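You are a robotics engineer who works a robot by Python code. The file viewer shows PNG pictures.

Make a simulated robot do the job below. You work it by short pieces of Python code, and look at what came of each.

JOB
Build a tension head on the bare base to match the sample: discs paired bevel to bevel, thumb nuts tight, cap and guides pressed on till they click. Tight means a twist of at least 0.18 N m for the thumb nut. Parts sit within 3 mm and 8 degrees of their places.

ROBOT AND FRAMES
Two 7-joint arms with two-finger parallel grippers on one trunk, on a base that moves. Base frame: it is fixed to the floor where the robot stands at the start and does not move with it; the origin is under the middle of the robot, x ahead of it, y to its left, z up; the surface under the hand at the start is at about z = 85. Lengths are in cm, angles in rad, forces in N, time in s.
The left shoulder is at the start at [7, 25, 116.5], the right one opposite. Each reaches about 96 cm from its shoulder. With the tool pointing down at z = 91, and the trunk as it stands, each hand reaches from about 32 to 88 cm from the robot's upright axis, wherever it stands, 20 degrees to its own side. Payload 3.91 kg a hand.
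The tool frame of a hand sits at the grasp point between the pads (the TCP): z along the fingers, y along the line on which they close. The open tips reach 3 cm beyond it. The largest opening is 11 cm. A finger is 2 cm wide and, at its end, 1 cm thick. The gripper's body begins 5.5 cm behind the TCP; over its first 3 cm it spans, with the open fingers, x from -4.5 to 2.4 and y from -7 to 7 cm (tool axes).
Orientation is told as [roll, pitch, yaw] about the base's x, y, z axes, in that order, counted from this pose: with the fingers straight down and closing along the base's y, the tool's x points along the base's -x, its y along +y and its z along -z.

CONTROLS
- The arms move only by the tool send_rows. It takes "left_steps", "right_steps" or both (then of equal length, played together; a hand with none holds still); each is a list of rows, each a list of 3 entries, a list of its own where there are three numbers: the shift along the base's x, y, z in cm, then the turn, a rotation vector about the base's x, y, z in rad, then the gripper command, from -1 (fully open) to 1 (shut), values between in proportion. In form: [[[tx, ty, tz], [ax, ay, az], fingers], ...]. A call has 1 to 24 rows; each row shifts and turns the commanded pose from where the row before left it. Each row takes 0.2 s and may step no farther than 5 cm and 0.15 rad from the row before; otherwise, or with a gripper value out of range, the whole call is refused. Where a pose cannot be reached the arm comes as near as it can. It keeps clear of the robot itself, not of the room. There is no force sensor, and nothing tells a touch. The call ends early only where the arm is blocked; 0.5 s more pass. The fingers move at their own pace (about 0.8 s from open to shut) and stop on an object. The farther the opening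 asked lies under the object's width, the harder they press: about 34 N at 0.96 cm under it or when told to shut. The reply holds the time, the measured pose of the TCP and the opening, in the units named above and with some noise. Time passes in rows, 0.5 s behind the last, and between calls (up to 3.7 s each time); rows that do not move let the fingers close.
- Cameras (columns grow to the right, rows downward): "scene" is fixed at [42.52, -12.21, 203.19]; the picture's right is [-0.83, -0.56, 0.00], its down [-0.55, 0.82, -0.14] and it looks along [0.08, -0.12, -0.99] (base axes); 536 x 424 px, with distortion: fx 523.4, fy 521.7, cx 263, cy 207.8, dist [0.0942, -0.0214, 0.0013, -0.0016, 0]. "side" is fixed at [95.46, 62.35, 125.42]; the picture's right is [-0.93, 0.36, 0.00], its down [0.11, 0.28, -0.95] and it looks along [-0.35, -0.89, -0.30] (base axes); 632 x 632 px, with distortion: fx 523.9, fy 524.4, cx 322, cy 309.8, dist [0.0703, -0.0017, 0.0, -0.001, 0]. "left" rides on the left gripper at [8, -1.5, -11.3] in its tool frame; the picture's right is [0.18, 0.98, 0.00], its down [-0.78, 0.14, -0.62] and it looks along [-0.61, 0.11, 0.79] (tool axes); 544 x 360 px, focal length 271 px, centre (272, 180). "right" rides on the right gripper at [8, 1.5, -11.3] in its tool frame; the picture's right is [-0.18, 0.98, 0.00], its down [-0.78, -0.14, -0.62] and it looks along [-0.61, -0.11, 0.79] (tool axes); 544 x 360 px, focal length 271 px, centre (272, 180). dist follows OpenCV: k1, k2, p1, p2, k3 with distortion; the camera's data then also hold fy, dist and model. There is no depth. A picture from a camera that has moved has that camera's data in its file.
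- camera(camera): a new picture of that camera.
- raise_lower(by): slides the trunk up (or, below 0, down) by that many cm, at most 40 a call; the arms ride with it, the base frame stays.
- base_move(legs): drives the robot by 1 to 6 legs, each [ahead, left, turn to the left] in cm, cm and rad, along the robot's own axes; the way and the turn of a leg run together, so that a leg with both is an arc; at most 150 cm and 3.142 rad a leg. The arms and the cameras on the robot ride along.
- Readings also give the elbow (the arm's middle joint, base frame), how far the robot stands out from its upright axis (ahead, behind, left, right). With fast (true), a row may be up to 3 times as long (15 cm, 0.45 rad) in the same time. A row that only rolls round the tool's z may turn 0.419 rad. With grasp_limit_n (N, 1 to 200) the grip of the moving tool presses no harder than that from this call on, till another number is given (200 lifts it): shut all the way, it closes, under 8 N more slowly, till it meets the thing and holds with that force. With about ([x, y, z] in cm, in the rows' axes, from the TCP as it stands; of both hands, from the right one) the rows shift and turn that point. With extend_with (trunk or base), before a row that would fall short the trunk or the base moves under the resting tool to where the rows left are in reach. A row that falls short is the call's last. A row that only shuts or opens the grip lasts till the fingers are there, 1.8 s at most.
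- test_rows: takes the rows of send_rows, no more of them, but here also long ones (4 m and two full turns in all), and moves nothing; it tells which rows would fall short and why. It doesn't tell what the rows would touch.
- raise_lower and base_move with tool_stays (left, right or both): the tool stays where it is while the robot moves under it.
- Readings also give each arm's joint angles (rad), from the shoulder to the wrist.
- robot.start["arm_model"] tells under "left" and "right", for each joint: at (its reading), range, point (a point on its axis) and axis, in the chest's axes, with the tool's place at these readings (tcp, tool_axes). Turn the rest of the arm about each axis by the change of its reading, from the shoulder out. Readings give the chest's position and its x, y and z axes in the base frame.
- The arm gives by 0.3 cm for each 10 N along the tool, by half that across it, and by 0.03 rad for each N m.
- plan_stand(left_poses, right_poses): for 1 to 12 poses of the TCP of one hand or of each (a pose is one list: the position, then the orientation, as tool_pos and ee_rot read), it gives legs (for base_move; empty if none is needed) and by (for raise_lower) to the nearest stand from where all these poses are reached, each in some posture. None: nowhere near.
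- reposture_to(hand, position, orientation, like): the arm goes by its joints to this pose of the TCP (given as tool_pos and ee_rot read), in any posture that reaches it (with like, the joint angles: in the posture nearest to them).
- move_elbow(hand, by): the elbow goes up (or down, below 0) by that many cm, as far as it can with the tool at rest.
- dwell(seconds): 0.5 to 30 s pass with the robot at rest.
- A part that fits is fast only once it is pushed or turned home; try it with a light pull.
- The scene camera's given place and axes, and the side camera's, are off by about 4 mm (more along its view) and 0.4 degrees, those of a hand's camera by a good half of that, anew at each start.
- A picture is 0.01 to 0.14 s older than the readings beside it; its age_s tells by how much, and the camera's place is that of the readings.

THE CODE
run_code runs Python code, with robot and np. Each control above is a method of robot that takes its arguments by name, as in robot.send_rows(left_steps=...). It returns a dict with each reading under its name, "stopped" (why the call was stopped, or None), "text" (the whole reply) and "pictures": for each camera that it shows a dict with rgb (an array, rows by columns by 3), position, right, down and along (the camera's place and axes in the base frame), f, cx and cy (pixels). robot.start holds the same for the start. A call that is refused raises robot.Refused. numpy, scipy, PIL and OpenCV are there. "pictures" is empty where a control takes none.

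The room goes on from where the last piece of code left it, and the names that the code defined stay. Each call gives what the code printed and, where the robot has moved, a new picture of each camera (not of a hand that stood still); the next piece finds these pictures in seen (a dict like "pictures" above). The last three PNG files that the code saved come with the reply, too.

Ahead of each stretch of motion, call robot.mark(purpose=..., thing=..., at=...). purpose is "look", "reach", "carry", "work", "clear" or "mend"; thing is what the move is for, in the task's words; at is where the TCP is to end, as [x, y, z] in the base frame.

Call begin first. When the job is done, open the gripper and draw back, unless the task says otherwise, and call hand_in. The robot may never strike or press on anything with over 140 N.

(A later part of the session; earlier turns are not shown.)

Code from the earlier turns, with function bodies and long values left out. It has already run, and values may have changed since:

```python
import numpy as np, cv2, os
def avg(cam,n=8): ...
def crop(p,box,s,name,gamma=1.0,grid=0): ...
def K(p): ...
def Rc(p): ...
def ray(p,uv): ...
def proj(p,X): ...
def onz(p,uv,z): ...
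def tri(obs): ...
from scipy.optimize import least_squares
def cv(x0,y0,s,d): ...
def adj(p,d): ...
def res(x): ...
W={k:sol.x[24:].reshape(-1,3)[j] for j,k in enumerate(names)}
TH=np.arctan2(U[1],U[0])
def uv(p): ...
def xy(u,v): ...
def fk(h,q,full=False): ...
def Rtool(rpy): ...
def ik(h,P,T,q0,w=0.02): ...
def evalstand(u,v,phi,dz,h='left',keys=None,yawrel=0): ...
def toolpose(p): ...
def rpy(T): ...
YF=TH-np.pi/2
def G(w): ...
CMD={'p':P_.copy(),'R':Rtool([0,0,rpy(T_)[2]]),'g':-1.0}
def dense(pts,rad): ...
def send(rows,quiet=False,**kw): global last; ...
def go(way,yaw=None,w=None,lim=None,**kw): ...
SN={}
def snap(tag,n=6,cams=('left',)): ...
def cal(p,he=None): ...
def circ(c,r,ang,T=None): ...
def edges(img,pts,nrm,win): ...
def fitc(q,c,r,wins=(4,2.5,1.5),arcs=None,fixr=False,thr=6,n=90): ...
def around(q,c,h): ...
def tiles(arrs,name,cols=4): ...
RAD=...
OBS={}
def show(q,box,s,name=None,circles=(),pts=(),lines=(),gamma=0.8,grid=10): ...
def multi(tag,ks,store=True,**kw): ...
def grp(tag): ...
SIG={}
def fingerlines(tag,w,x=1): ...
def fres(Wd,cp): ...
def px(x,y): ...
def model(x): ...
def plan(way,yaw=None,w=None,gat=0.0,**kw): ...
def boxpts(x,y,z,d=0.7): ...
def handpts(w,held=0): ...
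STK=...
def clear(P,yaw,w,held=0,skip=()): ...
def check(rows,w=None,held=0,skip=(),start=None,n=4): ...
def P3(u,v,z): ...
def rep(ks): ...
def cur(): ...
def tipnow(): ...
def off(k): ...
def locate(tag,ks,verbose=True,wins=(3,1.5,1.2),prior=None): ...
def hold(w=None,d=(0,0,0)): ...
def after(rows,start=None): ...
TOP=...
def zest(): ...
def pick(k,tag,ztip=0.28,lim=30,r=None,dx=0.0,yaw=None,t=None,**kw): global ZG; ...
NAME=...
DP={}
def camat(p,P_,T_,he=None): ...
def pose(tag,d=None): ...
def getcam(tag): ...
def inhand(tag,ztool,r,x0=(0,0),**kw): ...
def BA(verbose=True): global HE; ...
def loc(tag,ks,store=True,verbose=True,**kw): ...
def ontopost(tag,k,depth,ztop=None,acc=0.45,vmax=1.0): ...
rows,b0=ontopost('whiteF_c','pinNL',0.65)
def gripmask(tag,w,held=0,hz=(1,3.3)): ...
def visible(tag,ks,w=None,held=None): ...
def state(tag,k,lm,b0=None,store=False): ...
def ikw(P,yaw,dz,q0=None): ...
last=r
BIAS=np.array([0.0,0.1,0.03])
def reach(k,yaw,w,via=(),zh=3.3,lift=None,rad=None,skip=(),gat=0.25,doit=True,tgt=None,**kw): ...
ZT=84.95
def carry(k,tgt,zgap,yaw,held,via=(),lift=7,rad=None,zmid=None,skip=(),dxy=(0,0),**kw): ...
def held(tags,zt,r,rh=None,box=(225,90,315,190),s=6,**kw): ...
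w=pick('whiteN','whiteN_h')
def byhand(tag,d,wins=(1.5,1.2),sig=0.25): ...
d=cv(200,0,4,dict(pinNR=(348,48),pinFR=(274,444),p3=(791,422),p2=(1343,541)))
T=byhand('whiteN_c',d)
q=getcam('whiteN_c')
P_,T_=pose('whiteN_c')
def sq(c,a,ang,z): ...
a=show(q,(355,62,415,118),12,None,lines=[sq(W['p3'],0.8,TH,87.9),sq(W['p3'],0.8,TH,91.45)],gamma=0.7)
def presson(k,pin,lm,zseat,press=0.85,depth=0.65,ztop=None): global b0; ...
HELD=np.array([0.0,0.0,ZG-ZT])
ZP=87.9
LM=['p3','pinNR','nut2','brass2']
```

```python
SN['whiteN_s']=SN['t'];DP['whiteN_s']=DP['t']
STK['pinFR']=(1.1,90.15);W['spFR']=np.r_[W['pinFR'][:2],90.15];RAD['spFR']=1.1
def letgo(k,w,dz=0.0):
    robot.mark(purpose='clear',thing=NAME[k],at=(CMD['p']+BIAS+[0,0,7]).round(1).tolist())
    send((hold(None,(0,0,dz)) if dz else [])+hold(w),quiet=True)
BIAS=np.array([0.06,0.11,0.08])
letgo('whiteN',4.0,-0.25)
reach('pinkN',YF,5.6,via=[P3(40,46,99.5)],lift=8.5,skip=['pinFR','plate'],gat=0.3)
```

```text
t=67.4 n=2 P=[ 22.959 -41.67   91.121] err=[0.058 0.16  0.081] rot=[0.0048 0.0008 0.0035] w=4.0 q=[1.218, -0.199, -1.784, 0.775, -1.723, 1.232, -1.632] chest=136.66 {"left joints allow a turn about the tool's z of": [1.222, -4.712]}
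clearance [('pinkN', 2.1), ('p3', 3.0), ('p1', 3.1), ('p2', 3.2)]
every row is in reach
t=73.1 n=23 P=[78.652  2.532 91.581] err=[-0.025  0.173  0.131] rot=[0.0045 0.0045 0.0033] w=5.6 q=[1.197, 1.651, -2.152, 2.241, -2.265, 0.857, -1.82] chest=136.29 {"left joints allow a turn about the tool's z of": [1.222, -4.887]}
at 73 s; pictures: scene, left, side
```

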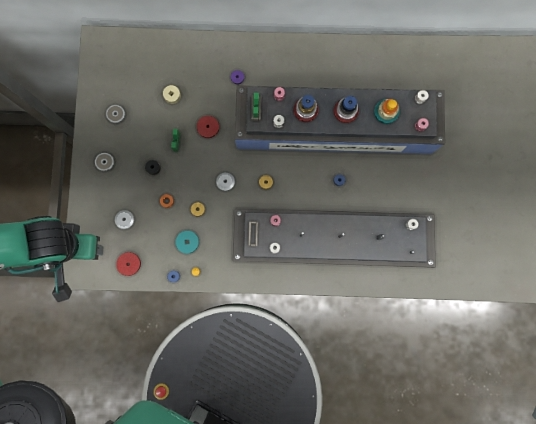

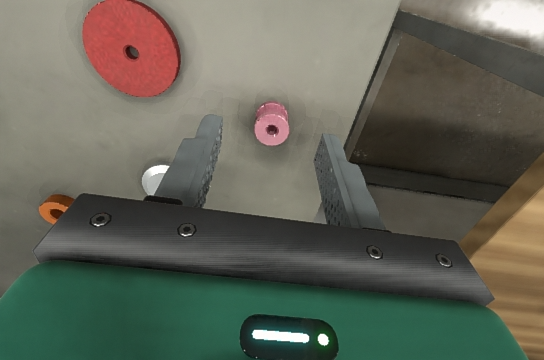

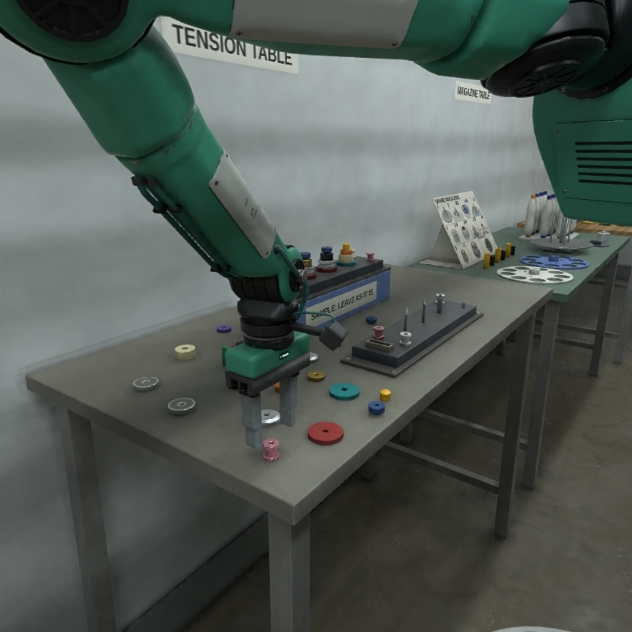

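```python
def zest(): return 0.5*(CMD['p'][2]+0.09)+0.25*last['P'][2]+0.25*(last['left_tool_pos'][2]+0.08)
w=pick('pinkN','pinkN_h')
HELD=np.array([0,0,ZG-ZT]);HR=1.1;HZ=(1,3.3)
if 1.9<w<2.3 and carry('pinkN','pinNR',3.6,YF,1.1,via=[P3(40,42,100)],lift=7,zmid=99.8):
    o=held(['pinkN_g','pinkN_c'],ZG-ZT-2.2,1.1,0.42)
    q=getcam('pinkN_c');show(q,(200,40,544,240),4,'b.png',pts=[proj(q,W[k]) for k in['p3','p2','pinFR','pinNR']],gamma=0.7)
```

```text
pinkN in tool [-0.091  0.094  4.386] r 1.1 rms 0.16
t=75.7 n=8 P=[78.729  2.402 88.16 ] err=[-0.076  0.071  0.016] rot=[0.0019 0.0028 0.0018] w=2.11 q=[1.147, 1.573, -2.183, 2.169, -2.332, 0.78, -1.74] chest=136.29 {"left joints allow a turn about the tool's z of": [1.222, -4.712]}
clearance [('p1', 3.5), ('pinNR', 3.5), ('p2', 3.5), ('red1', 3.6)]
22 every row is in reach
t=81.1 n=22 P=[ 19.869 -36.46   96.532] err=[0.16  0.236 0.2  ] rot=[-0.0016  0.0019  0.0032] w=2.1 q=[1.257, -0.14, -1.698, 1.073, -1.812, 1.351, -1.408] chest=136.44 {"left joints allow a turn about the tool's z of": [1.571, -4.538]}
pinkN_g [(array([-0.046,  0.013,  1.06 ]), np.float64(1.113), np.float64(0.2)), (array([-0.091,  0.024,  1.06 ]), np.float64(0.438), np.float64(0.17))]
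pinkN_c [(array([-0.094,  0.018,  1.06 ]), np.float64(1.065), np.float64(0.18)), (array([-0.084,  0.012,  1.06 ]), np.float64(0.439), np.float64(0.13))]
at 81 s; pictures: scene, left, side, a.png, b.png
```

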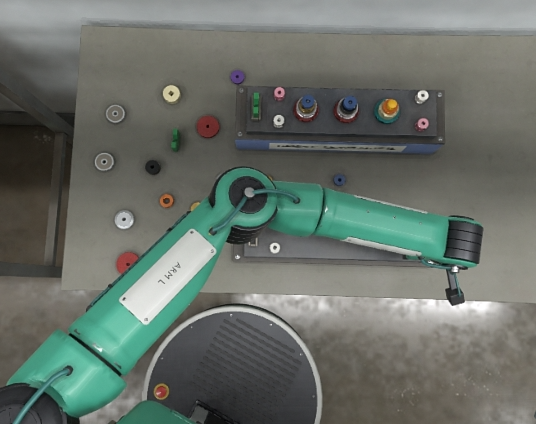

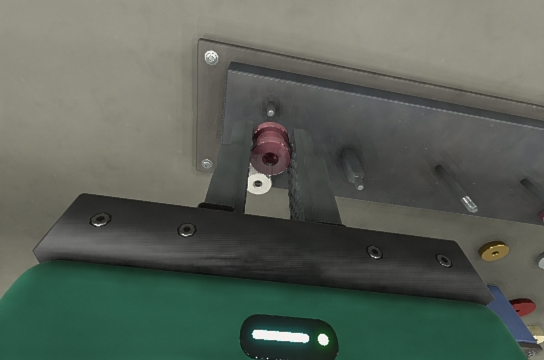

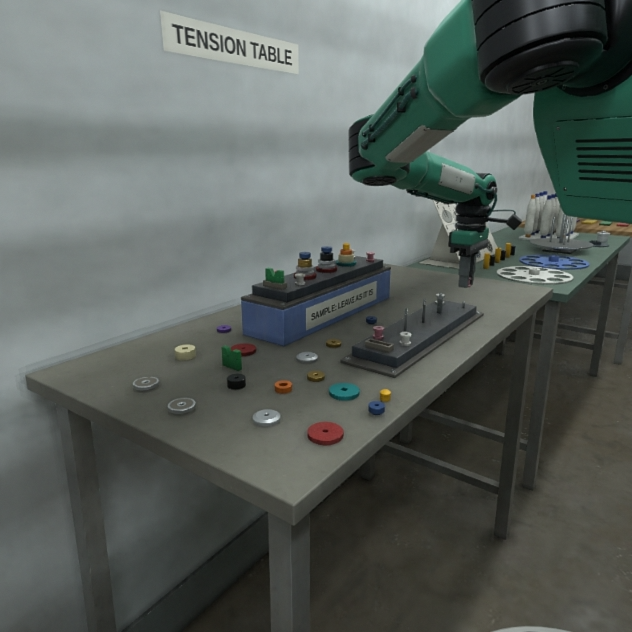

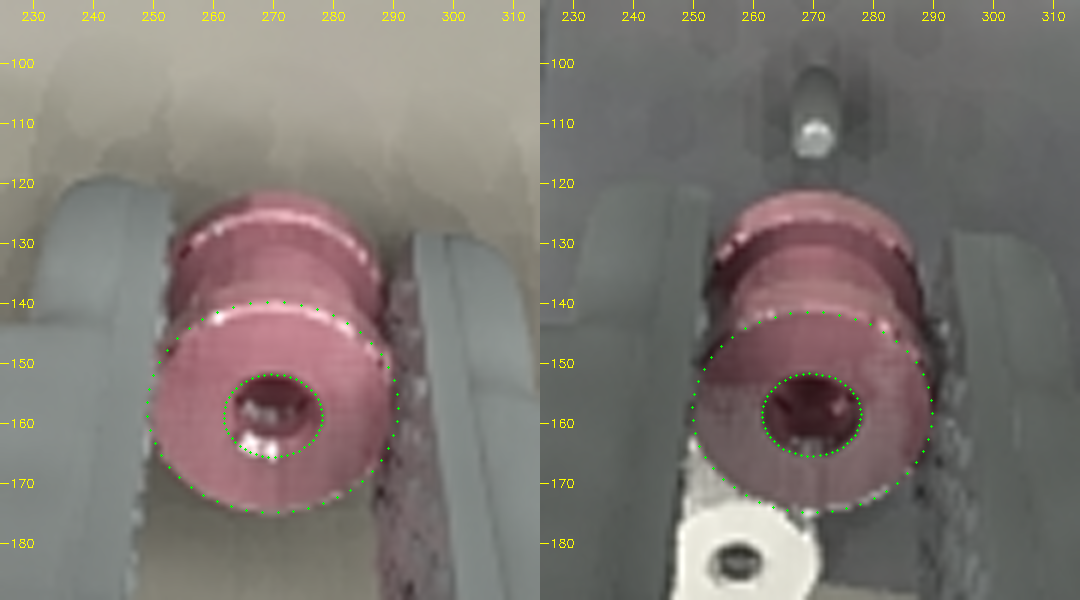

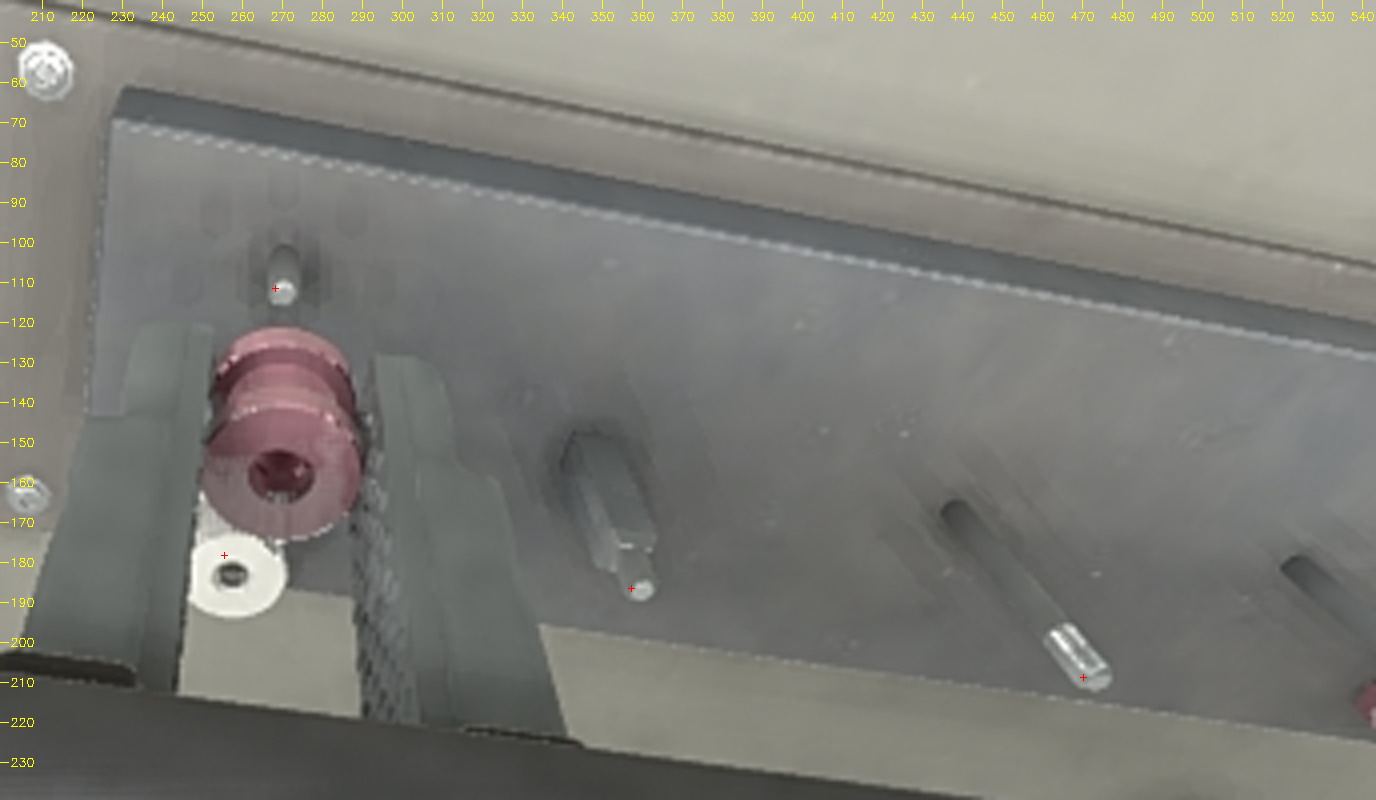

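```python
RAD.update(scrNR=0.5)
d=cv(200,40,4,dict(pinNR=(283,291),p3=(641,590),p2=(1097,681),scrNR=(46,71)));d.update(brass2=(494,252))
T=byhand('pinkN_c',d);tiles(T,'a.png',3)
SIG[('pinkN_c','p2')]=0.5;SIG[('whiteN_c','p2')]=0.5;SIG[('pinkN_c','scrNR')]=0.4
sd=BA(False);rep(['p1','p2','p3','pinNR','pinFR'])
P_,T_=pose('pinkN_c');print(P_-CMD['p'],[(k,(proj(getcam('pinkN_c'),W[k])-OBS[('pinkN_c',k)]).round(2)) for k in d])
HELD=np.array([-0.07,0.0,ZG-ZT])
ok=presson('pinkN','pinNR',['p3','scrNR','p2'],ZP)
```

```text
pinNR [270.25 112.25] [270.31 112.85] 0.217 0.14
p3 [359.75 187.  ] [360.08 187.3 ] 0.198 0.11
p2 [473.75 209.75] [473.92 209.76] 0.236 0.35
scrNR [211.    57.25] [211.02  57.51] 0.517 0.1
brass2 [494 252] [494.83 252.74] 1.589 0.17
HE [ 0.1612 -0.0209  0.3368 -0.0011  0.0008 -0.0021] sd [0.0231 0.0267 0.0453 0.0013 0.0011 0.001 ] in tool [-0.159  0.193  0.278] table 84.9600005223608
p1 [21.187 44.497] 93.37 [0.041 0.048 0.072]
p2 [12.669 44.512] 93.354 [0.047 0.048 0.063]
p3 [ 4.178 44.501] 92.709 [0.055 0.053 0.071]
pinNR [-2.824 41.476] 89.67 [0.063 0.061 0.109]
pinFR [-2.825 47.518] 89.6 [0.06  0.068 0.097]
[0.09079854 0.16483717 0.11940641] [('pinNR', array([ 0.07, -0.1 ])), ('p3', array([-0.05,  0.06])), ('p2', array([-0.31, -0.04])), ('scrNR', array([-0.01, -0.01])), ('brass2', array([-0.  ,  0.05]))]
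shift [-0.004 -0.044] -3.52
t=83.2 n=9 P=[ 19.777 -36.534  92.212] err=[0.095 0.127 0.051] rot=[-0.0004  0.0034  0.0023] w=2.1 q=[1.197, -0.168, -1.73, 0.988, -1.834, 1.293, -1.449] chest=136.44 {"left joints allow a turn about the tool's z of": [1.571, -4.712]}
t vis-cmd [ 0.13   0.064 -0.001] vis-read [ 0.0344 -0.0639 -0.0525 -0.0004  0.0004  0.0003] {'scrNR': [0.0, 0.1], 'p2': [-0.0, -0.0]}
  part off pinNR: [-0.019  0.102] bottom z 88.9 sprung -0.121
t=84.6 n=6 P=[ 19.749 -36.437  91.33 ] err=[0.068 0.224 1.019] rot=[0.0003 0.0025 0.0042] w=2.1 q=[1.182, -0.182, -1.738, 0.951, -1.84, 1.278, -1.464] chest=136.48 {"left joints allow a turn about the tool's z of": [1.396, -4.712]}
t vis-cmd [0.161 0.132 0.987] vis-read [ 0.0929 -0.0917 -0.0315 -0.001   0.0006  0.0018] {'scrNR': [-0.0, 0.2], 'p2': [0.0, -0.1]}
  part off pinNR: [0.045 0.065] bottom z 88.039 sprung 0.868
t=85.7 n=4 P=[ 19.749 -36.445  91.329] err=[ 0.068  0.216 -0.1  ] rot=[0.0008 0.0028 0.0036] w=2.1 q=[1.185, -0.173, -1.74, 0.97, -1.841, 1.279, -1.452] chest=136.43 {"left joints allow a turn about the tool's z of": [1.396, -4.712]}
t vis-cmd [ 0.161  0.14  -0.099] vis-read [ 0.0935 -0.0763  0.0018 -0.0008  0.0004  0.0016] {'scrNR': [-0.0, 0.1], 'p2': [0.0, -0.1]}
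  part off pinNR: [0.052 0.057] bottom z 88.07 sprung -0.218
HELD
at 86 s; pictures: scene, left, side, a.png
```

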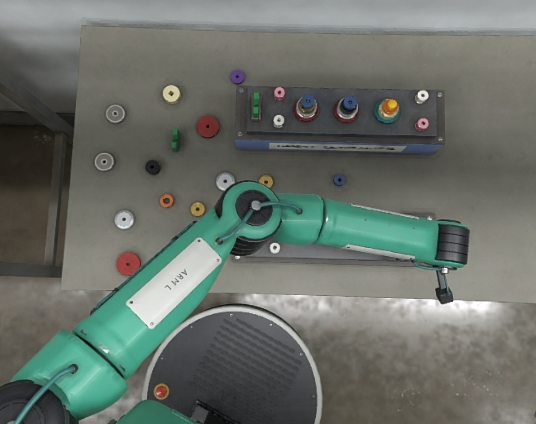

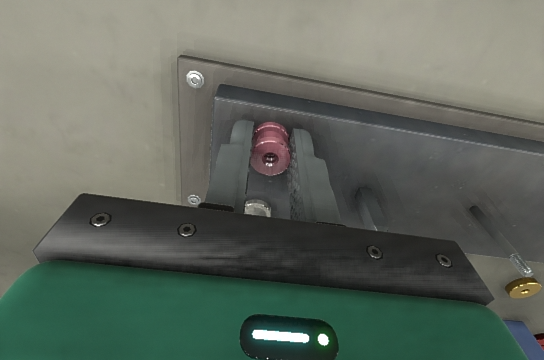

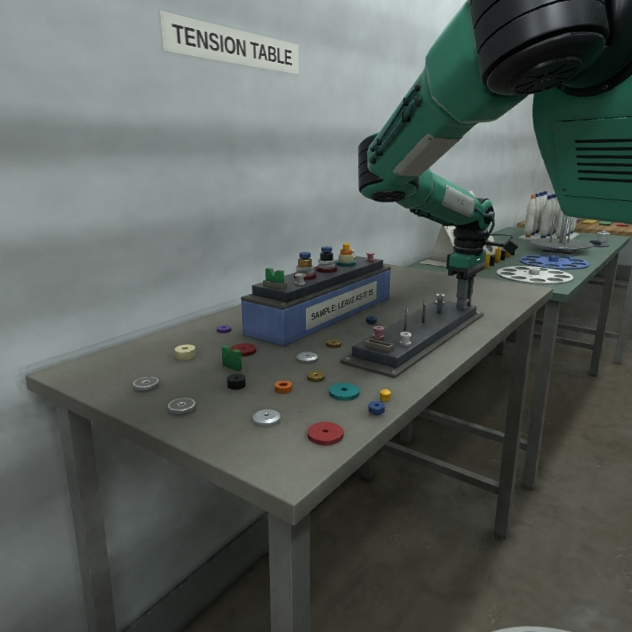

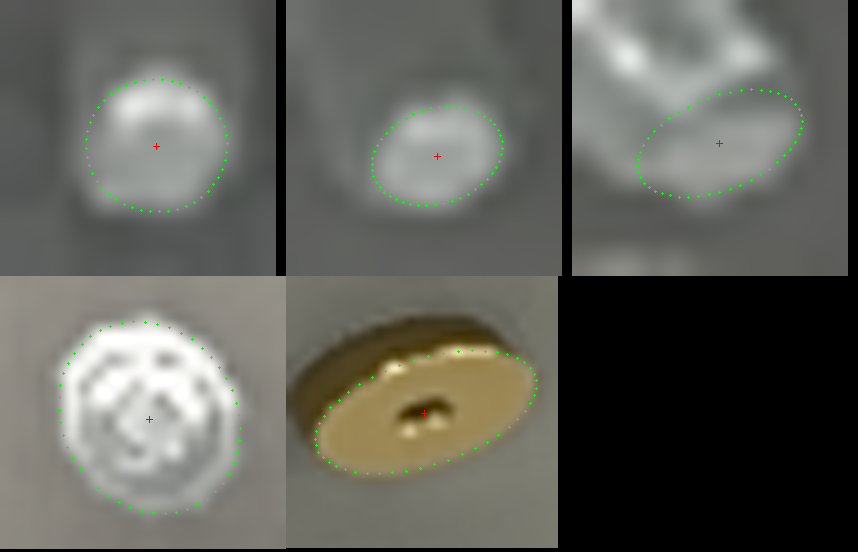

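```python
STK['pinNR']=(1.1,90.15);W['spNR']=np.r_[W['pinNR'][:2],90.15];RAD['spNR']=1.1
qs=getcam('scene');qd=getcam('side');q=getcam('stand')
a=show(qs,(160,120,190,158),14);b=show(qd,(212,338,252,378),14);c=show(q,(438,2,478,48),12)
tiles([a,b,c],'b.png')
g=onz(qs,(174.2,138.5),88.3);print(uv(g));W['green']=np.r_[g[:2],88.6]
letgo('pinkN',4.0,-0.22)
reach('green',YF,4.6,via=[P3(36,47,100)],lift=8.5,skip=['pinNR','plate'],gat=0.3,zh=5.5)
q=getcam('green_h');show(q,(215,40,335,190),7,'a.png')
```

```text
[50.00424122 65.5458996 ]
t=86.6 n=2 P=[ 19.747 -36.414  91.188] err=[ 0.066  0.247 -0.021] rot=[0.0011 0.0017 0.0017] w=4.01 q=[1.185, -0.178, -1.74, 0.962, -1.84, 1.281, -1.457] chest=136.51 {"left joints allow a turn about the tool's z of": [1.396, -4.712]}
clearance [('green', 2.1), ('p3', 3.0), ('p2', 3.3), ('p1', 3.4)]
every row is in reach
t=92.0 n=21 P=[ 77.113 -28.601  93.675] err=[-0.139  0.136  0.025] rot=[-0.0021  0.0041  0.0034] w=4.61 q=[1.255, 1.063, -1.775, 1.625, -1.766, 1.105, -2.046] chest=136.67 {"left joints allow a turn about the tool's z of": [0.873, -5.061]}
at 92 s; pictures: scene, left, side, b.png, a.png
```

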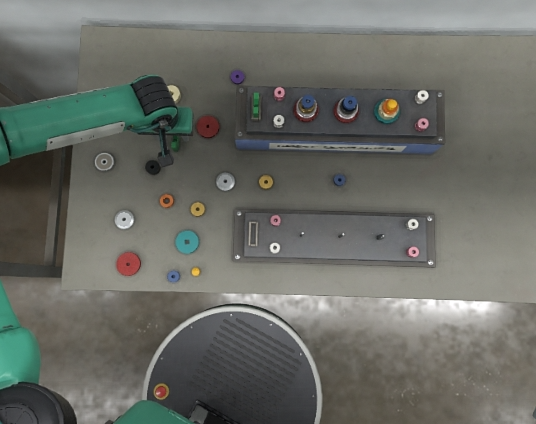

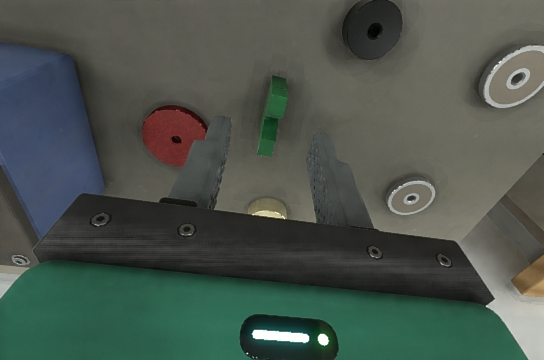

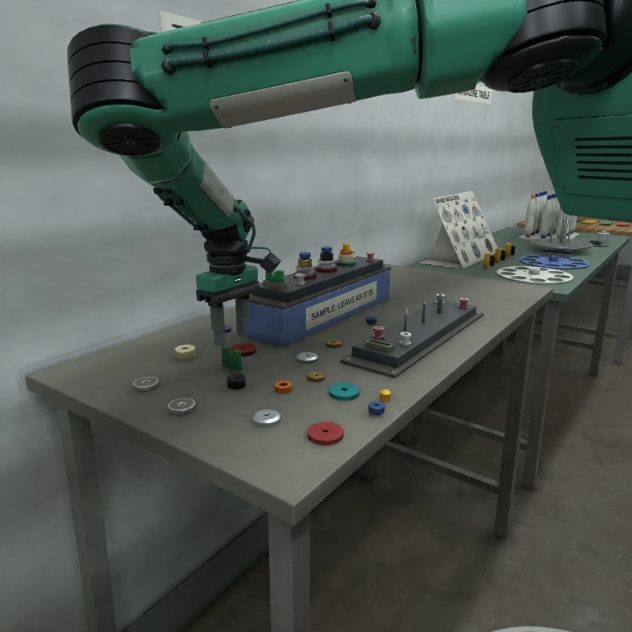

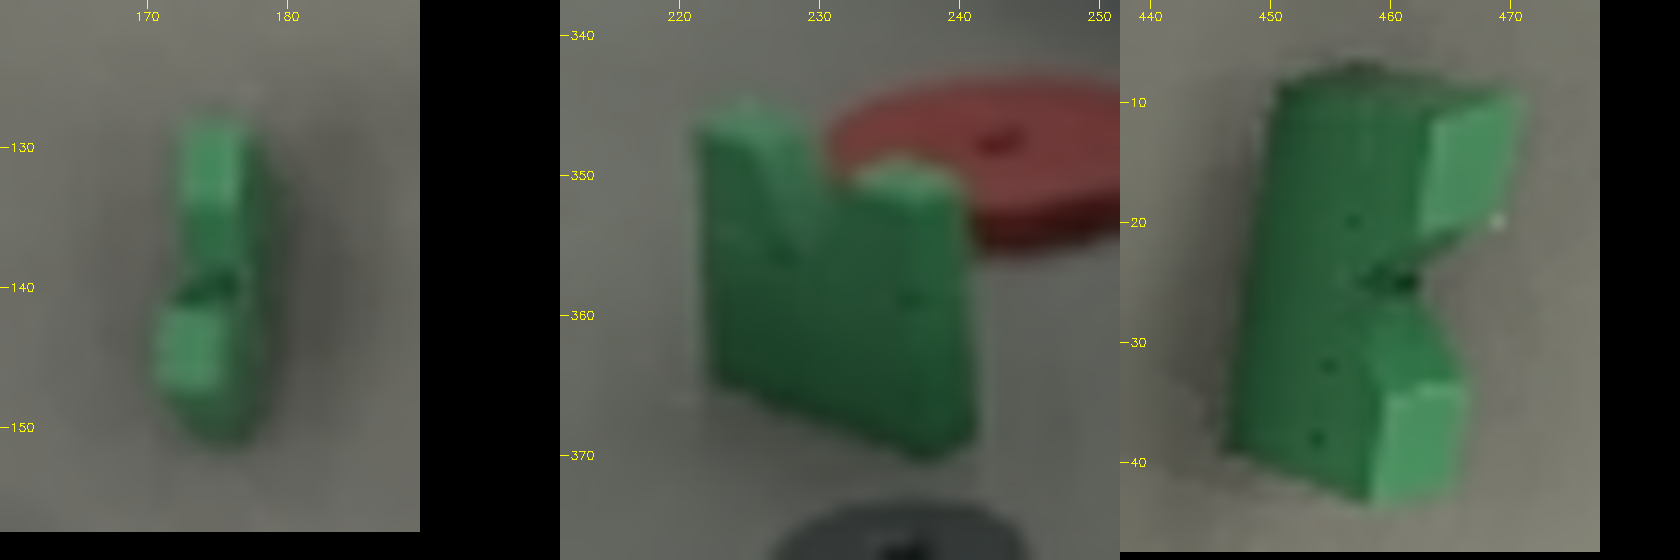

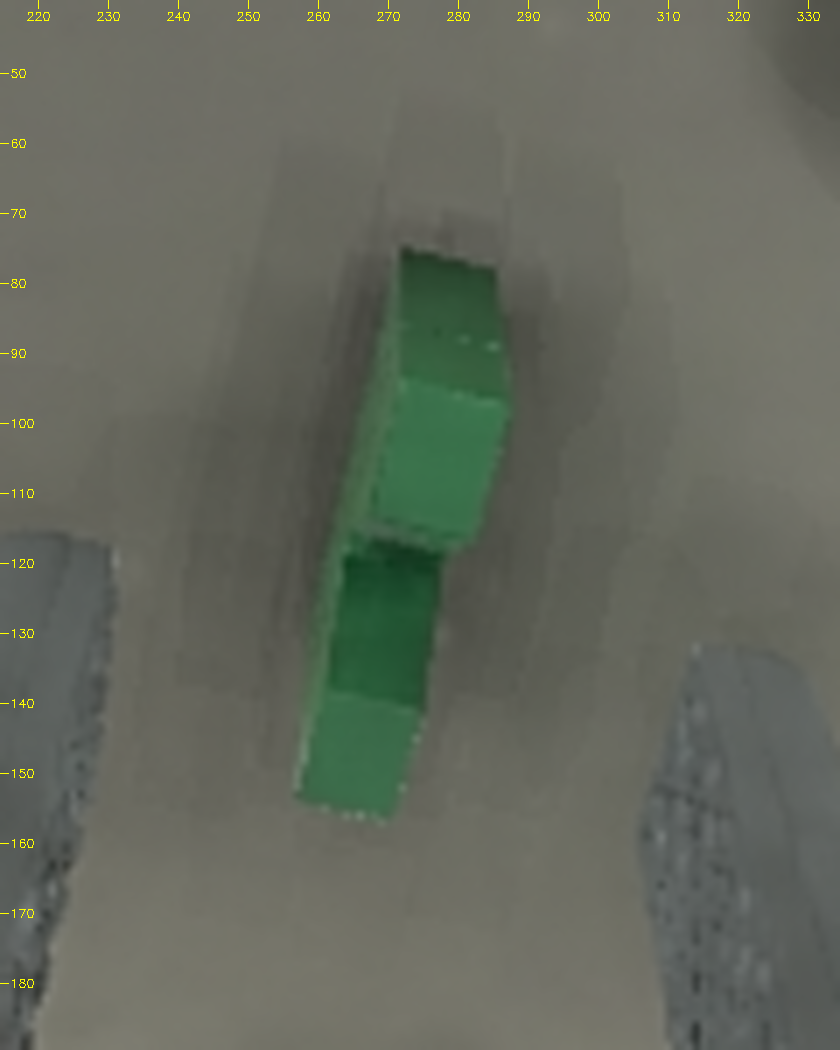

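```python
HR=0;loc('green_h',visible('green_h',['black','discD2','discD1','red2'],4.6,0))
def vcorn(x):
    c=np.r_[x[0],x[1],0];a=x[2];L,t,H,n1,n2=x[3:8];eu=np.array([np.cos(a),np.sin(a),0]);ev=np.array([np.sin(a),-np.cos(a),0])
    o={}
    for s,n in((-1,'m'),(1,'p')):
        for nm,vv,z in(('bn',-L/2,0),('bf',L/2,0),('tn',-L/2,H),('in',-L/2+n1,H),('if',L/2-n2,H),('tf',L/2,H)): o[nm+n]=c+s*t/2*eu+vv*ev+[0,0,x[8]+z]
    return o
G1=cv(215,40,7,{'bnm':(400,246),'bnp':(497,268),'tnm':(398,377),'tnp':(513,401),'inm':(368,513),'inp':(481,535),'ifm':(322,687),'ifp':(428,708),'tfm':(293,802),'tfp':(394,822)})
G2=cv(438,2,12,{k:(v[0]-1120,v[1]) for k,v in {'bnm':(1280,87),'bfm':(1222,450),'tnm':(1431,120),'tnp':(1525,90),'inm':(1419,246),'inp':(1502,222),'ifm':(1384,397),'ifp':(1467,384),'tfm':(1369,506),'tfp':(1455,493)}.items()})
def f(x):
    o=vcorn(np.r_[x,ZT]);return np.concatenate([proj(getcam(t),o[k])-v for t,Gs in(('green_h',G1),('stand',G2)) for k,v in Gs.items()])
s=least_squares(f,np.r_[W['green'][:2],TH,4.4,1,3.6,1.2,1.2]);GX=s.x;print(uv(GX[:2]),np.degrees(GX[2]-TH),GX[3:].round(3),s.fun.round(1))
# slot opening
q=getcam('pinkF_c');print([ (uv(onz(q,(315+(x-720)/8-.5,20+y/8-.5),89.15)).round(2)) for x,y in[(1029,130),(1158,156),(843,681),(954,698)]])
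rep(['sFL','sFR','sNL','sNR'])
```

```text
green_h vis-cmd [-0.104  0.148  0.028] vis-read [ 0.0357  0.0119  0.0036  0.0001 -0.0005 -0.0005] {'black': [-0.0, -0.1], 'discD2': [-0.1, 0.3], 'discD1': [0.2, -0.1]}
[49.99038148 65.63766974] -3.1248552444469264 [4.402 1.014 3.771 1.269 1.317] [ 0.2 -0.4  0.1 -0.1  0.4  0.1  0.2  0.6 -0.1  0.  -0.6  0.5  0.4  0.1 -0.   0.2  0.5 -0.1  0.3 -0.  -1.1 -0.5 -0.6  0.1 -0.1 -0.2 -0.3  0.4 -0.7 -0.8 -0.2 -0.7 -0.1
  0.2  0.3 -0.5 -0.4  0.5 -0.4 -0.2]
[array([31.17, 42.17]), array([32.24, 42.16]), array([31.14, 46.77]), array([32.19, 46.74])]
sFL [32.626 47.097] 89.196 [0.054 0.046 0.091]
sFR [30.759 47.166] 89.059 [0.053 0.046 0.091]
sNL [32.564 41.818] 89.241 [0.05  0.043 0.088]
sNR [30.729 41.848] 89.148 [0.049 0.044 0.092]
at 92 s; pictures: none, as the robot has not moved
```

```python
W['green']=np.r_[GX[:2],ZT+3.8];TOP['green']=3.8
P_,T_=pose('green_h');t=T_.T@(W['green']-P_);print(t)
yg=YF+(GX[2]-TH)-0.002
w=pick('green','green_h',ztip=1.6,t=t,yaw=yg)
W['slot']=P3(31.68,44.49,89.2);HELD=np.array([0,0,ZG-ZT]);HR=0
if 0.7<w<1.15 and carry('green','slot',3.0,YF-0.002,2.2,via=[],lift=5.5,zmid=98.5,rad=[4,6]):
    q=getcam('green_c');a=show(getcam('green_g'),(235,70,315,210),6);b=show(q,(225,20,325,210),6);tiles([a,b],'a.png')
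```

```text
[-0.23068342  0.11122529  4.92715656]
t=95.3 n=9 P=[ 77.402 -28.549  89.6  ] err=[-0.068  0.324  0.079] rot=[0.0033 0.0006 0.0034] w=0.95 q=[1.229, 1.021, -1.827, 1.557, -1.773, 1.025, -2.107] chest=136.39 {"left joints allow a turn about the tool's z of": [0.873, -5.061]}
clearance [('red2', 3.2), ('pinFL', 4.2), ('pinNL', 4.2), ('black', 4.4)]
12 every row is in reach
t=98.7 n=12 P=[ 50.5   -20.49   96.771] err=[-0.006  0.261 -0.033] rot=[-0.0025  0.0007 -0.0044] w=0.95 q=[1.251, 0.733, -1.792, 2.049, -1.998, 1.306, -1.278] chest=136.39 {"left joints allow a turn about the tool's z of": [1.745, -4.887]}
at 99 s; pictures: scene, left, side, a.png
```

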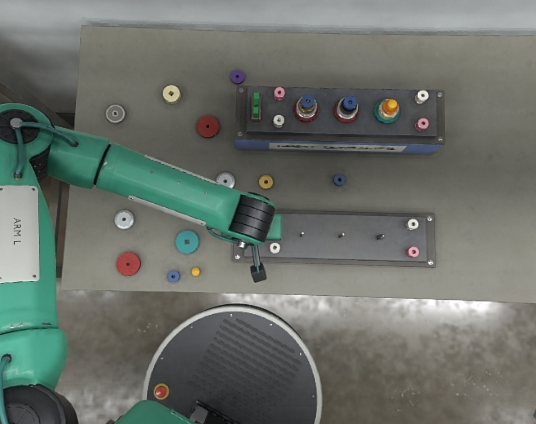

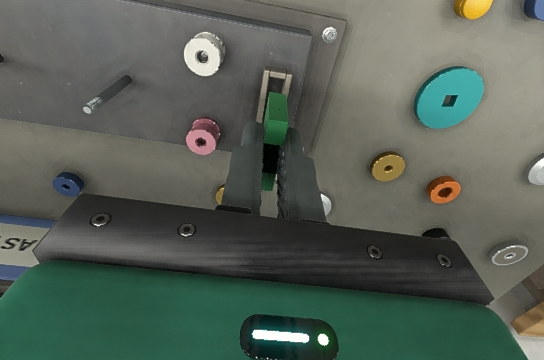

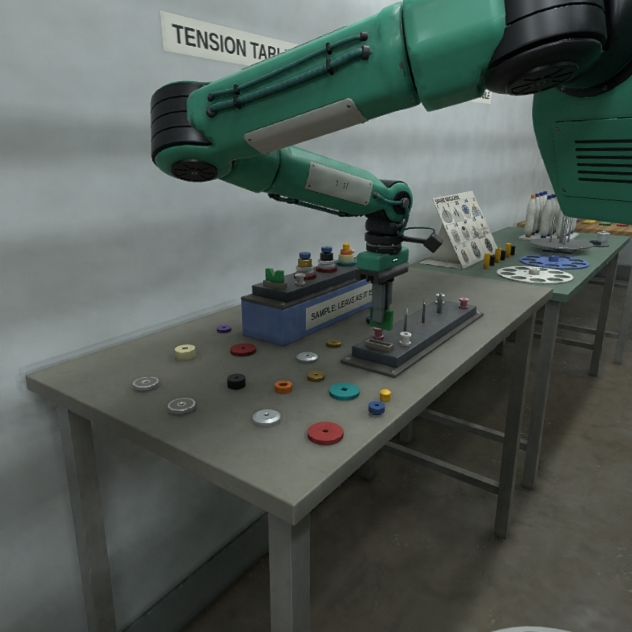

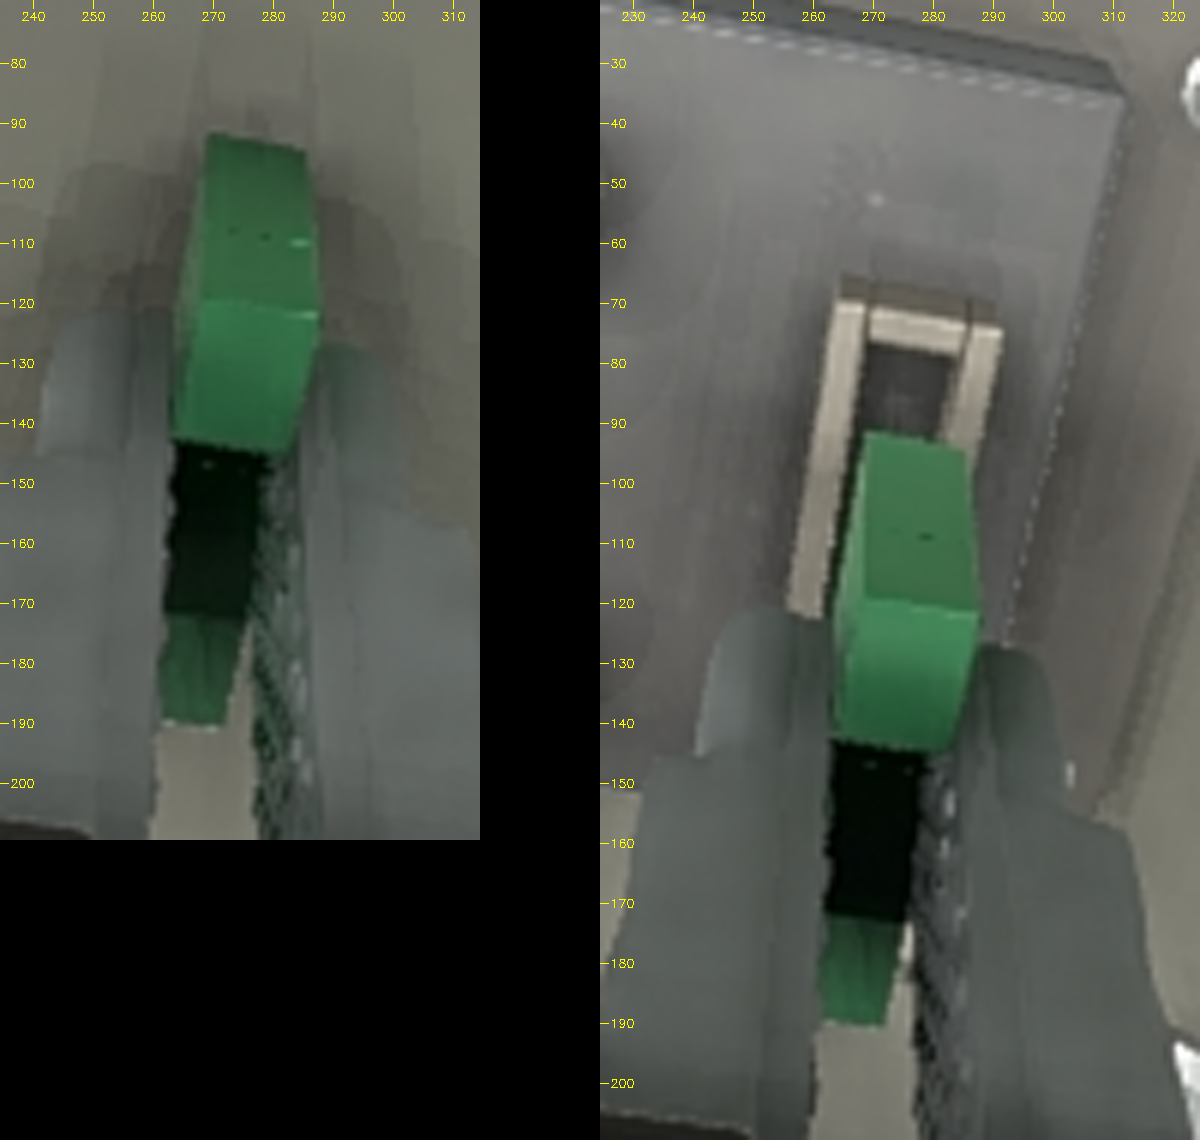

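```python
W['spFL']=np.r_[W['spFL'][:2],W['spFL'][2]]
P_,T_,q=loc('green_c',visible('green_c',['p1','spFL','spNL','teal','brass1','orange','nut2','discD2','cap'],0.95,0))
G3=cv(225,20,6,{k:(v[0]-600,v[1]) for k,v in {'bnm':(866,431),'bnp':(967,450),'tnm':(862,598),'tnp':(980,613),'inm':(833,737),'inp':(947,753),'ifm':(826,912),'ifp':(906,922),'tfm':(818,1023),'tfp':(885,1026)}.items()})
def f(x):
    o=vcorn(np.r_[x[:3],GX[3:8],x[3]]);return np.r_[np.concatenate([proj(q,o[k])-v for k,v in G3.items()])/0.4,(x[3]-(P_[2]-HELD[2]))/0.06]
s=least_squares(f,np.r_[P_[:2],TH,P_[2]-HELD[2]]);c=np.r_[s.x[:2],s.x[3]];print('guide',uv(c),c[2],np.degrees(s.x[2]-TH),'tool',T_.T@(c-P_),(s.fun*0.4).round(1))
HELD=T_.T@(c-P_);HELD[1]*=0.5
for z in(89.1,89.2): print(z,[uv(onz(q,(225+(x-600)/6-.5,20+y/6-.5),z)).round(3) for x,y in[(868,339),(961,354),(836,301),(1003,327)]])
for k,v in dict(sNR=(836,301),sNL=(1003,327)).items(): OBS[('green_c',k)]=np.array([225+(v[0]-600)/6-.5,20+v[1]/6-.5]);SIG[('green_c',k)]=0.4
def rect(c,a,b,z): return [P3(c[0]+sa*a/2,c[1]+sb*b/2,z) for sa,sb in[(-1,-1),(1,-1),(1,1),(-1,1),(-1,-1)]]
cc=(31.68,44.49)
a=show(q,(250,60,300,130),12,None,lines=[rect(cc,1.1,4.58,89.15),rect(cc,1.9,5.36,89.15)]);b=show(getcam('pinkF_c'),(315,20,385,120),9,None,lines=[rect(cc,1.1,4.58,89.15),rect(cc,1.9,5.36,89.15)])
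tiles([a,b],'a.png')
```

```text
green_c vis-cmd [-0.036  0.195 -0.036] vis-read [-0.0299 -0.0656 -0.0039 -0.0005 -0.0007 -0.0009] {'p1': [0.0, -0.1], 'spFL': [-0.0, 0.1], 'spNL': [-0.0, -0.0], 'teal': [-0.0, 0.0], 'brass1': [-0.0, 0.1], 'orange': [-0.0, -0.0], 'discD2': [0.0, -0.0]}
guide [31.72602508 44.41094177] 91.97159871578317 1.7466861849078372 tool [-0.04317312  0.0922394   4.7948987 ] [-0.5  0.2 -0.4 -0.6 -0.9  0.5  0.2  0.8  0.7  0.1  1.3 -0.1 -2.2 -0.5  2.6 -0.1 -3.5 -0.9  2.6  0.5 -0.7]
89.1 [array([31.168, 42.21 ]), array([32.23 , 42.192]), array([30.751, 41.866]), array([32.633, 41.82 ])]
89.2 [array([31.164, 42.18 ]), array([32.22 , 42.162]), array([30.749, 41.838]), array([32.621, 41.792])]
at 99 s; pictures: a.png
```

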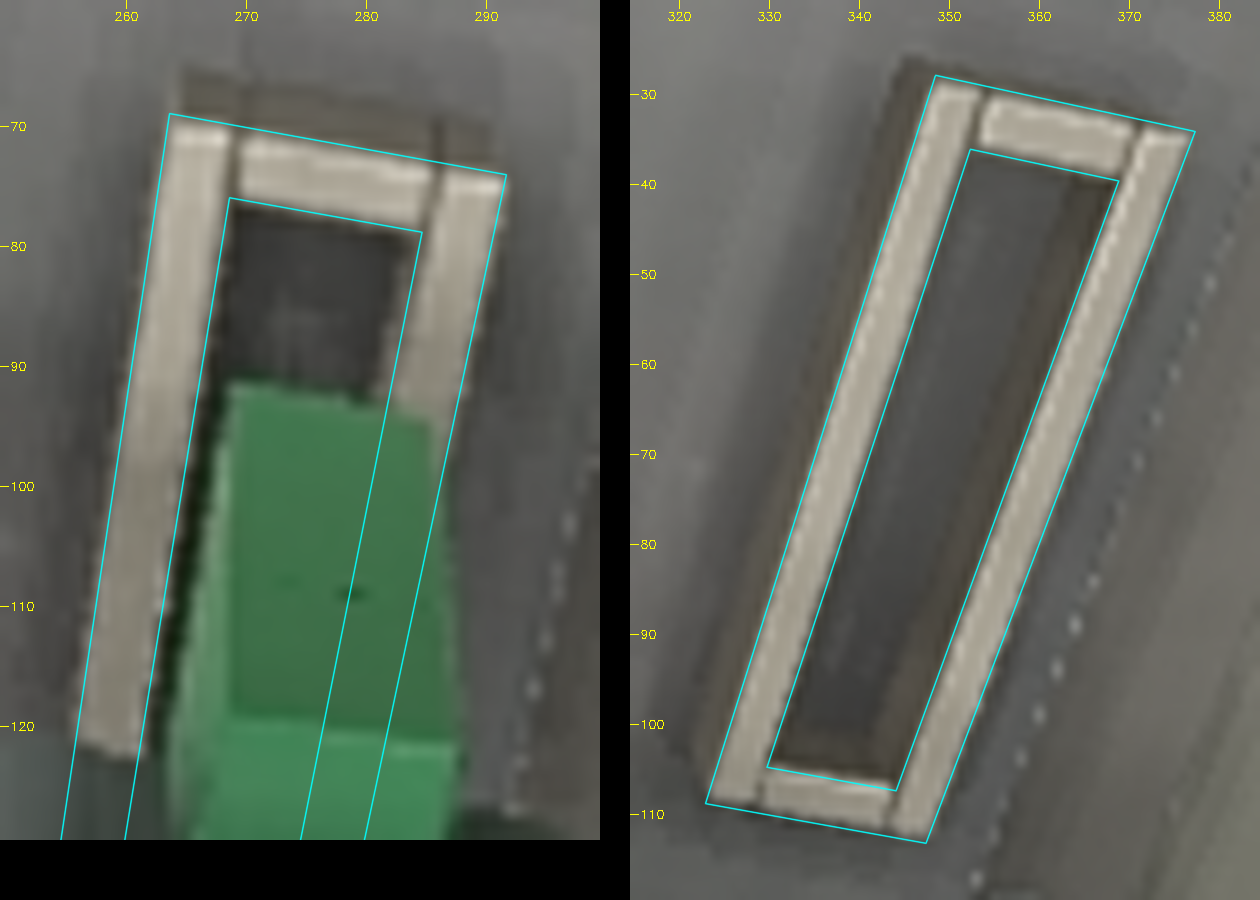

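```python
for k in('ifm','tfm'): G3.pop(k,None)
s=least_squares(f,np.r_[P_[:2],TH,P_[2]-(ZG-ZT)]) if False else None
def f(x):
    o=vcorn(np.r_[x[:3],GX[3:8],x[3]]);return np.r_[np.concatenate([proj(q,o[k])-v for k,v in G3.items()])/0.4,(x[3]-(P_[2]-(ZG-ZT)))/0.06]
s=least_squares(f,np.r_[P_[:2],TH,P_[2]-(ZG-ZT)],loss='soft_l1');c=np.r_[s.x[:2],s.x[3]];print('guide',uv(c),c[2],np.degrees(s.x[2]-TH),'tool',T_.T@(c-P_),ZG-ZT,(s.fun*0.4).round(1),np.degrees(rpy(T_)[2]-YF))
o=vcorn(np.r_[s.x[:3],GX[3:8],s.x[3]])
L=[[o[k] for k in('bnm','bnp','tnp','tnm','bnm')],[o[k] for k in('tnm','inm','inp','tnp')],[o[k] for k in('ifm','ifp','tfp','tfm','ifm')]]
show(q,(245,80,305,200),9,'a.png',lines=L)
```

```text
guide [31.64612212 44.40369887] 91.97846155234166 -0.6999069752632382 tool [-0.03651356  0.01227083  4.78821151] 4.683180627492419 [-0.2 -0.2 -0.2 -0.3 -0.5  0.1  0.4  1.1 -0.  -0.4  0.5  0.1  0.5 -0.1 -0.4  0.4 -0.7] -0.4179375855690698
at 99 s; pictures: a.png
```

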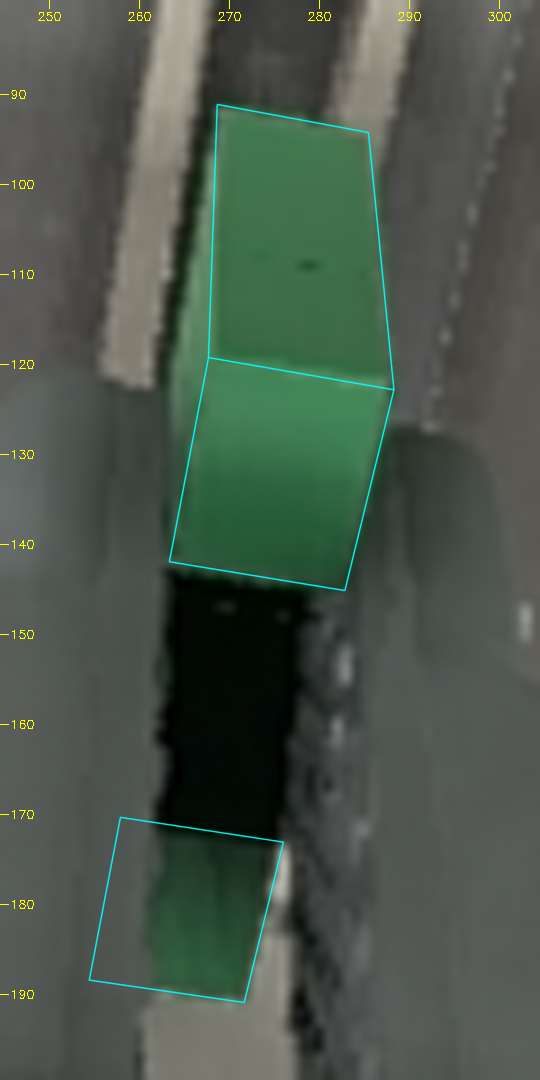

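```python
HELD=np.array([-0.02,0.01,4.74]);W['slot']=P3(31.685,44.48,89.17)
_onto=ontopost
def ontopost(tag,k,depth,ztop=None,**kw):
    rows,b=_onto(tag,k,depth,ztop,**kw)
    for r_ in rows[:3]: r_[1][2]+=DYAW/3
    return rows,b
DYAW=0.008
ok=presson('green','slot',['p1','spFL','spNL','teal','brass1','orange','nut2'],ZP,depth=0.5,press=0.9)
DYAW=0
show(getcam('t'),(235,70,315,210),6,'a.png')
```

```text
shift [0.041 0.093] -2.86
t=100.6 n=8 P=[ 50.533 -20.694  93.606] err=[-0.057  0.113  0.16 ] rot=[-0.0009  0.0003 -0.0033] w=0.95 q=[1.213, 0.714, -1.827, 1.991, -2.042, 1.251, -1.279] chest=136.56 {"left joints allow a turn about the tool's z of": [1.92, -5.061]}
t vis-cmd [0.015 0.109 0.095] vis-read [ 0.0722 -0.0043 -0.065   0.0003  0.0003 -0.001 ] {'p1': [0.3, -0.2], 'spFL': [-0.1, 0.1], 'spNL': [-0.1, 0.2], 'teal': [0.3, -0.0], 'brass1': [-0.1, 0.0], 'orange': [-0.1, -0.1], 'nut2': [-0.2, -0.1]}
  part off slot: [0.003 0.096] bottom z 88.801 sprung 0.131
t=102.0 n=6 P=[ 50.584 -20.597  92.678] err=[-0.007  0.21   1.032] rot=[ 0.0022  0.0045 -0.0072] w=0.95 q=[1.197, 0.703, -1.831, 1.965, -2.046, 1.241, -1.292] chest=136.58 {"left joints allow a turn about the tool's z of": [1.92, -5.061]}
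t vis-cmd [0.013 0.146 0.958] vis-read [ 0.0202 -0.0645 -0.0745  0.0004  0.0004  0.0007] {'p1': [0.2, -0.3], 'spFL': [0.1, 0.4], 'spNL': [-0.4, 0.3], 'teal': [0.1, -0.1], 'brass1': [-0.1, 0.0], 'orange': [0.0, -0.1], 'nut2': [-0.2, -0.1]}
  part off slot: [0.035 0.044] bottom z 87.863 sprung 0.994
t=103.9 n=4 P=[ 50.54  -20.673  92.97 ] err=[-0.05   0.134  0.08 ] rot=[-0.0015  0.001  -0.0037] w=0.95 q=[1.201, 0.71, -1.829, 1.981, -2.053, 1.246, -1.279] chest=136.49 {"left joints allow a turn about the tool's z of": [1.92, -5.061]}
t vis-cmd [-0.03   0.127  0.028] vis-read [ 0.0206 -0.0072 -0.0521  0.     -0.     -0.0009] {'p1': [0.1, -0.4], 'spFL': [0.1, 0.4], 'spNL': [-0.2, 0.2], 'teal': [0.2, -0.0], 'brass1': [-0.1, 0.1], 'orange': [-0.1, -0.1], 'nut2': [-0.1, -0.0]}
  part off slot: [-0.028  0.056] bottom z 88.177 sprung 0.064
FREE?
at 104 s; pictures: scene, left, side, a.png
```

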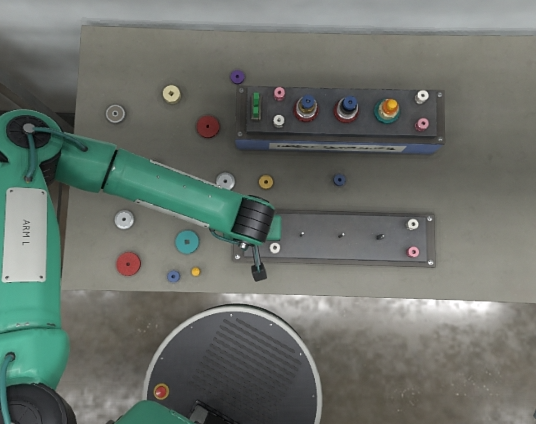

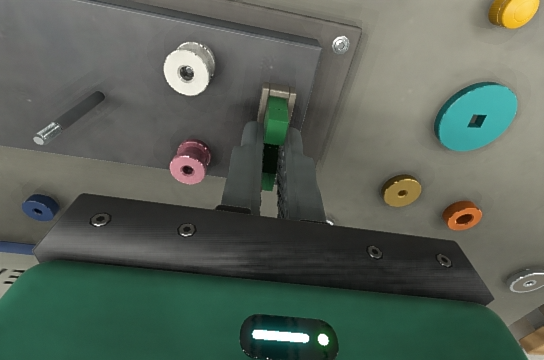

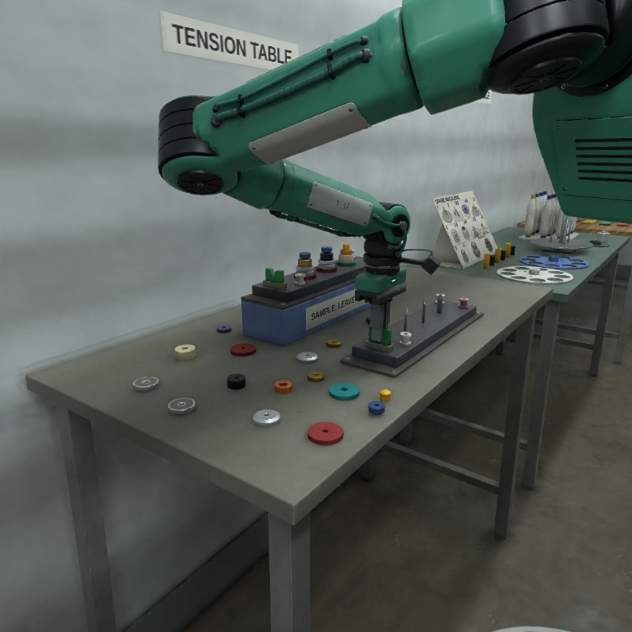

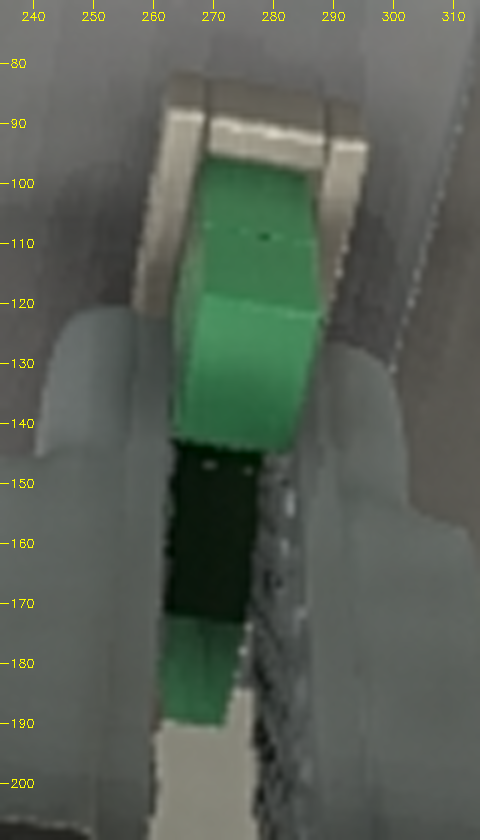

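```python
GS=cv(290,0,5.5,{'tnm':(363,596),'tnp':(404,590),'inp':(411,641),'inm':(369,648),'tfp':(421,748),'tfm':(385,753)})
q=getcam('stand');qd=getcam('side');qs=getcam('scene')
dS=W['Sn1'][:2]-W['p1'][:2];print(uv(np.r_[dS,0]),[ (k,W[k][2].round(2)) for k in('Sn1','Sn2','Scap','SpFL','SwNL','SwFR','SpNR','spFL','spNL')])
def f(x):
    o=vcorn(np.r_[W['slot'][:2]+dS,TH,GX[3:8],x[0]]);return np.concatenate([proj(q,o[k])-v for k,v in GS.items()])
s=least_squares(f,[96.]);print('sample V bottom',s.x,s.fun.round(1))
o=vcorn(np.r_[W['slot'][:2]+dS,TH,GX[3:8],s.x[0]]);L=[[o[k] for k in('bnp','tnp','inp')],[o[k] for k in('bfp','tfp','ifp')],[o[k] for k in('tnp','tnm','bnm')]]
snap('t',6,('side',))
o2=vcorn(np.r_[W['slot'][:2],TH,GX[3:8],88.18]);L2=[[o2[k] for k in('bnp','tnp','inp')],[o2[k] for k in('bfp','tfp','ifp')],[o2[k] for k in('tnp','tnm','bnm')]]
tiles([show(qd,(255,258,300,298),14,None,lines=L,gamma=0.6),show(getcam('t_side'),(358,315,403,355),14,None,lines=L2,gamma=0.6)],'a.png')
```

```text
[ 0.02034663 25.98404245] [('Sn1', np.float64(101.65)), ('Sn2', np.float64(101.62)), ('Scap', np.float64(101.17)), ('SpFL', np.float64(98.31)), ('SwNL', np.float64(98.23)), ('SwFR', np.float64(98.13)), ('SpNR', np.float64(98.13)), ('spFL', np.float64(90.21)), ('spNL', np.float64(90.22))]
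sample V bottom [96.0667218] [ 0.1  0.9  0.4 -0.1 -0.  -0.8  0.  -0.   0.  -0.4 -0.7  0.5]
at 104 s; pictures: a.png
```

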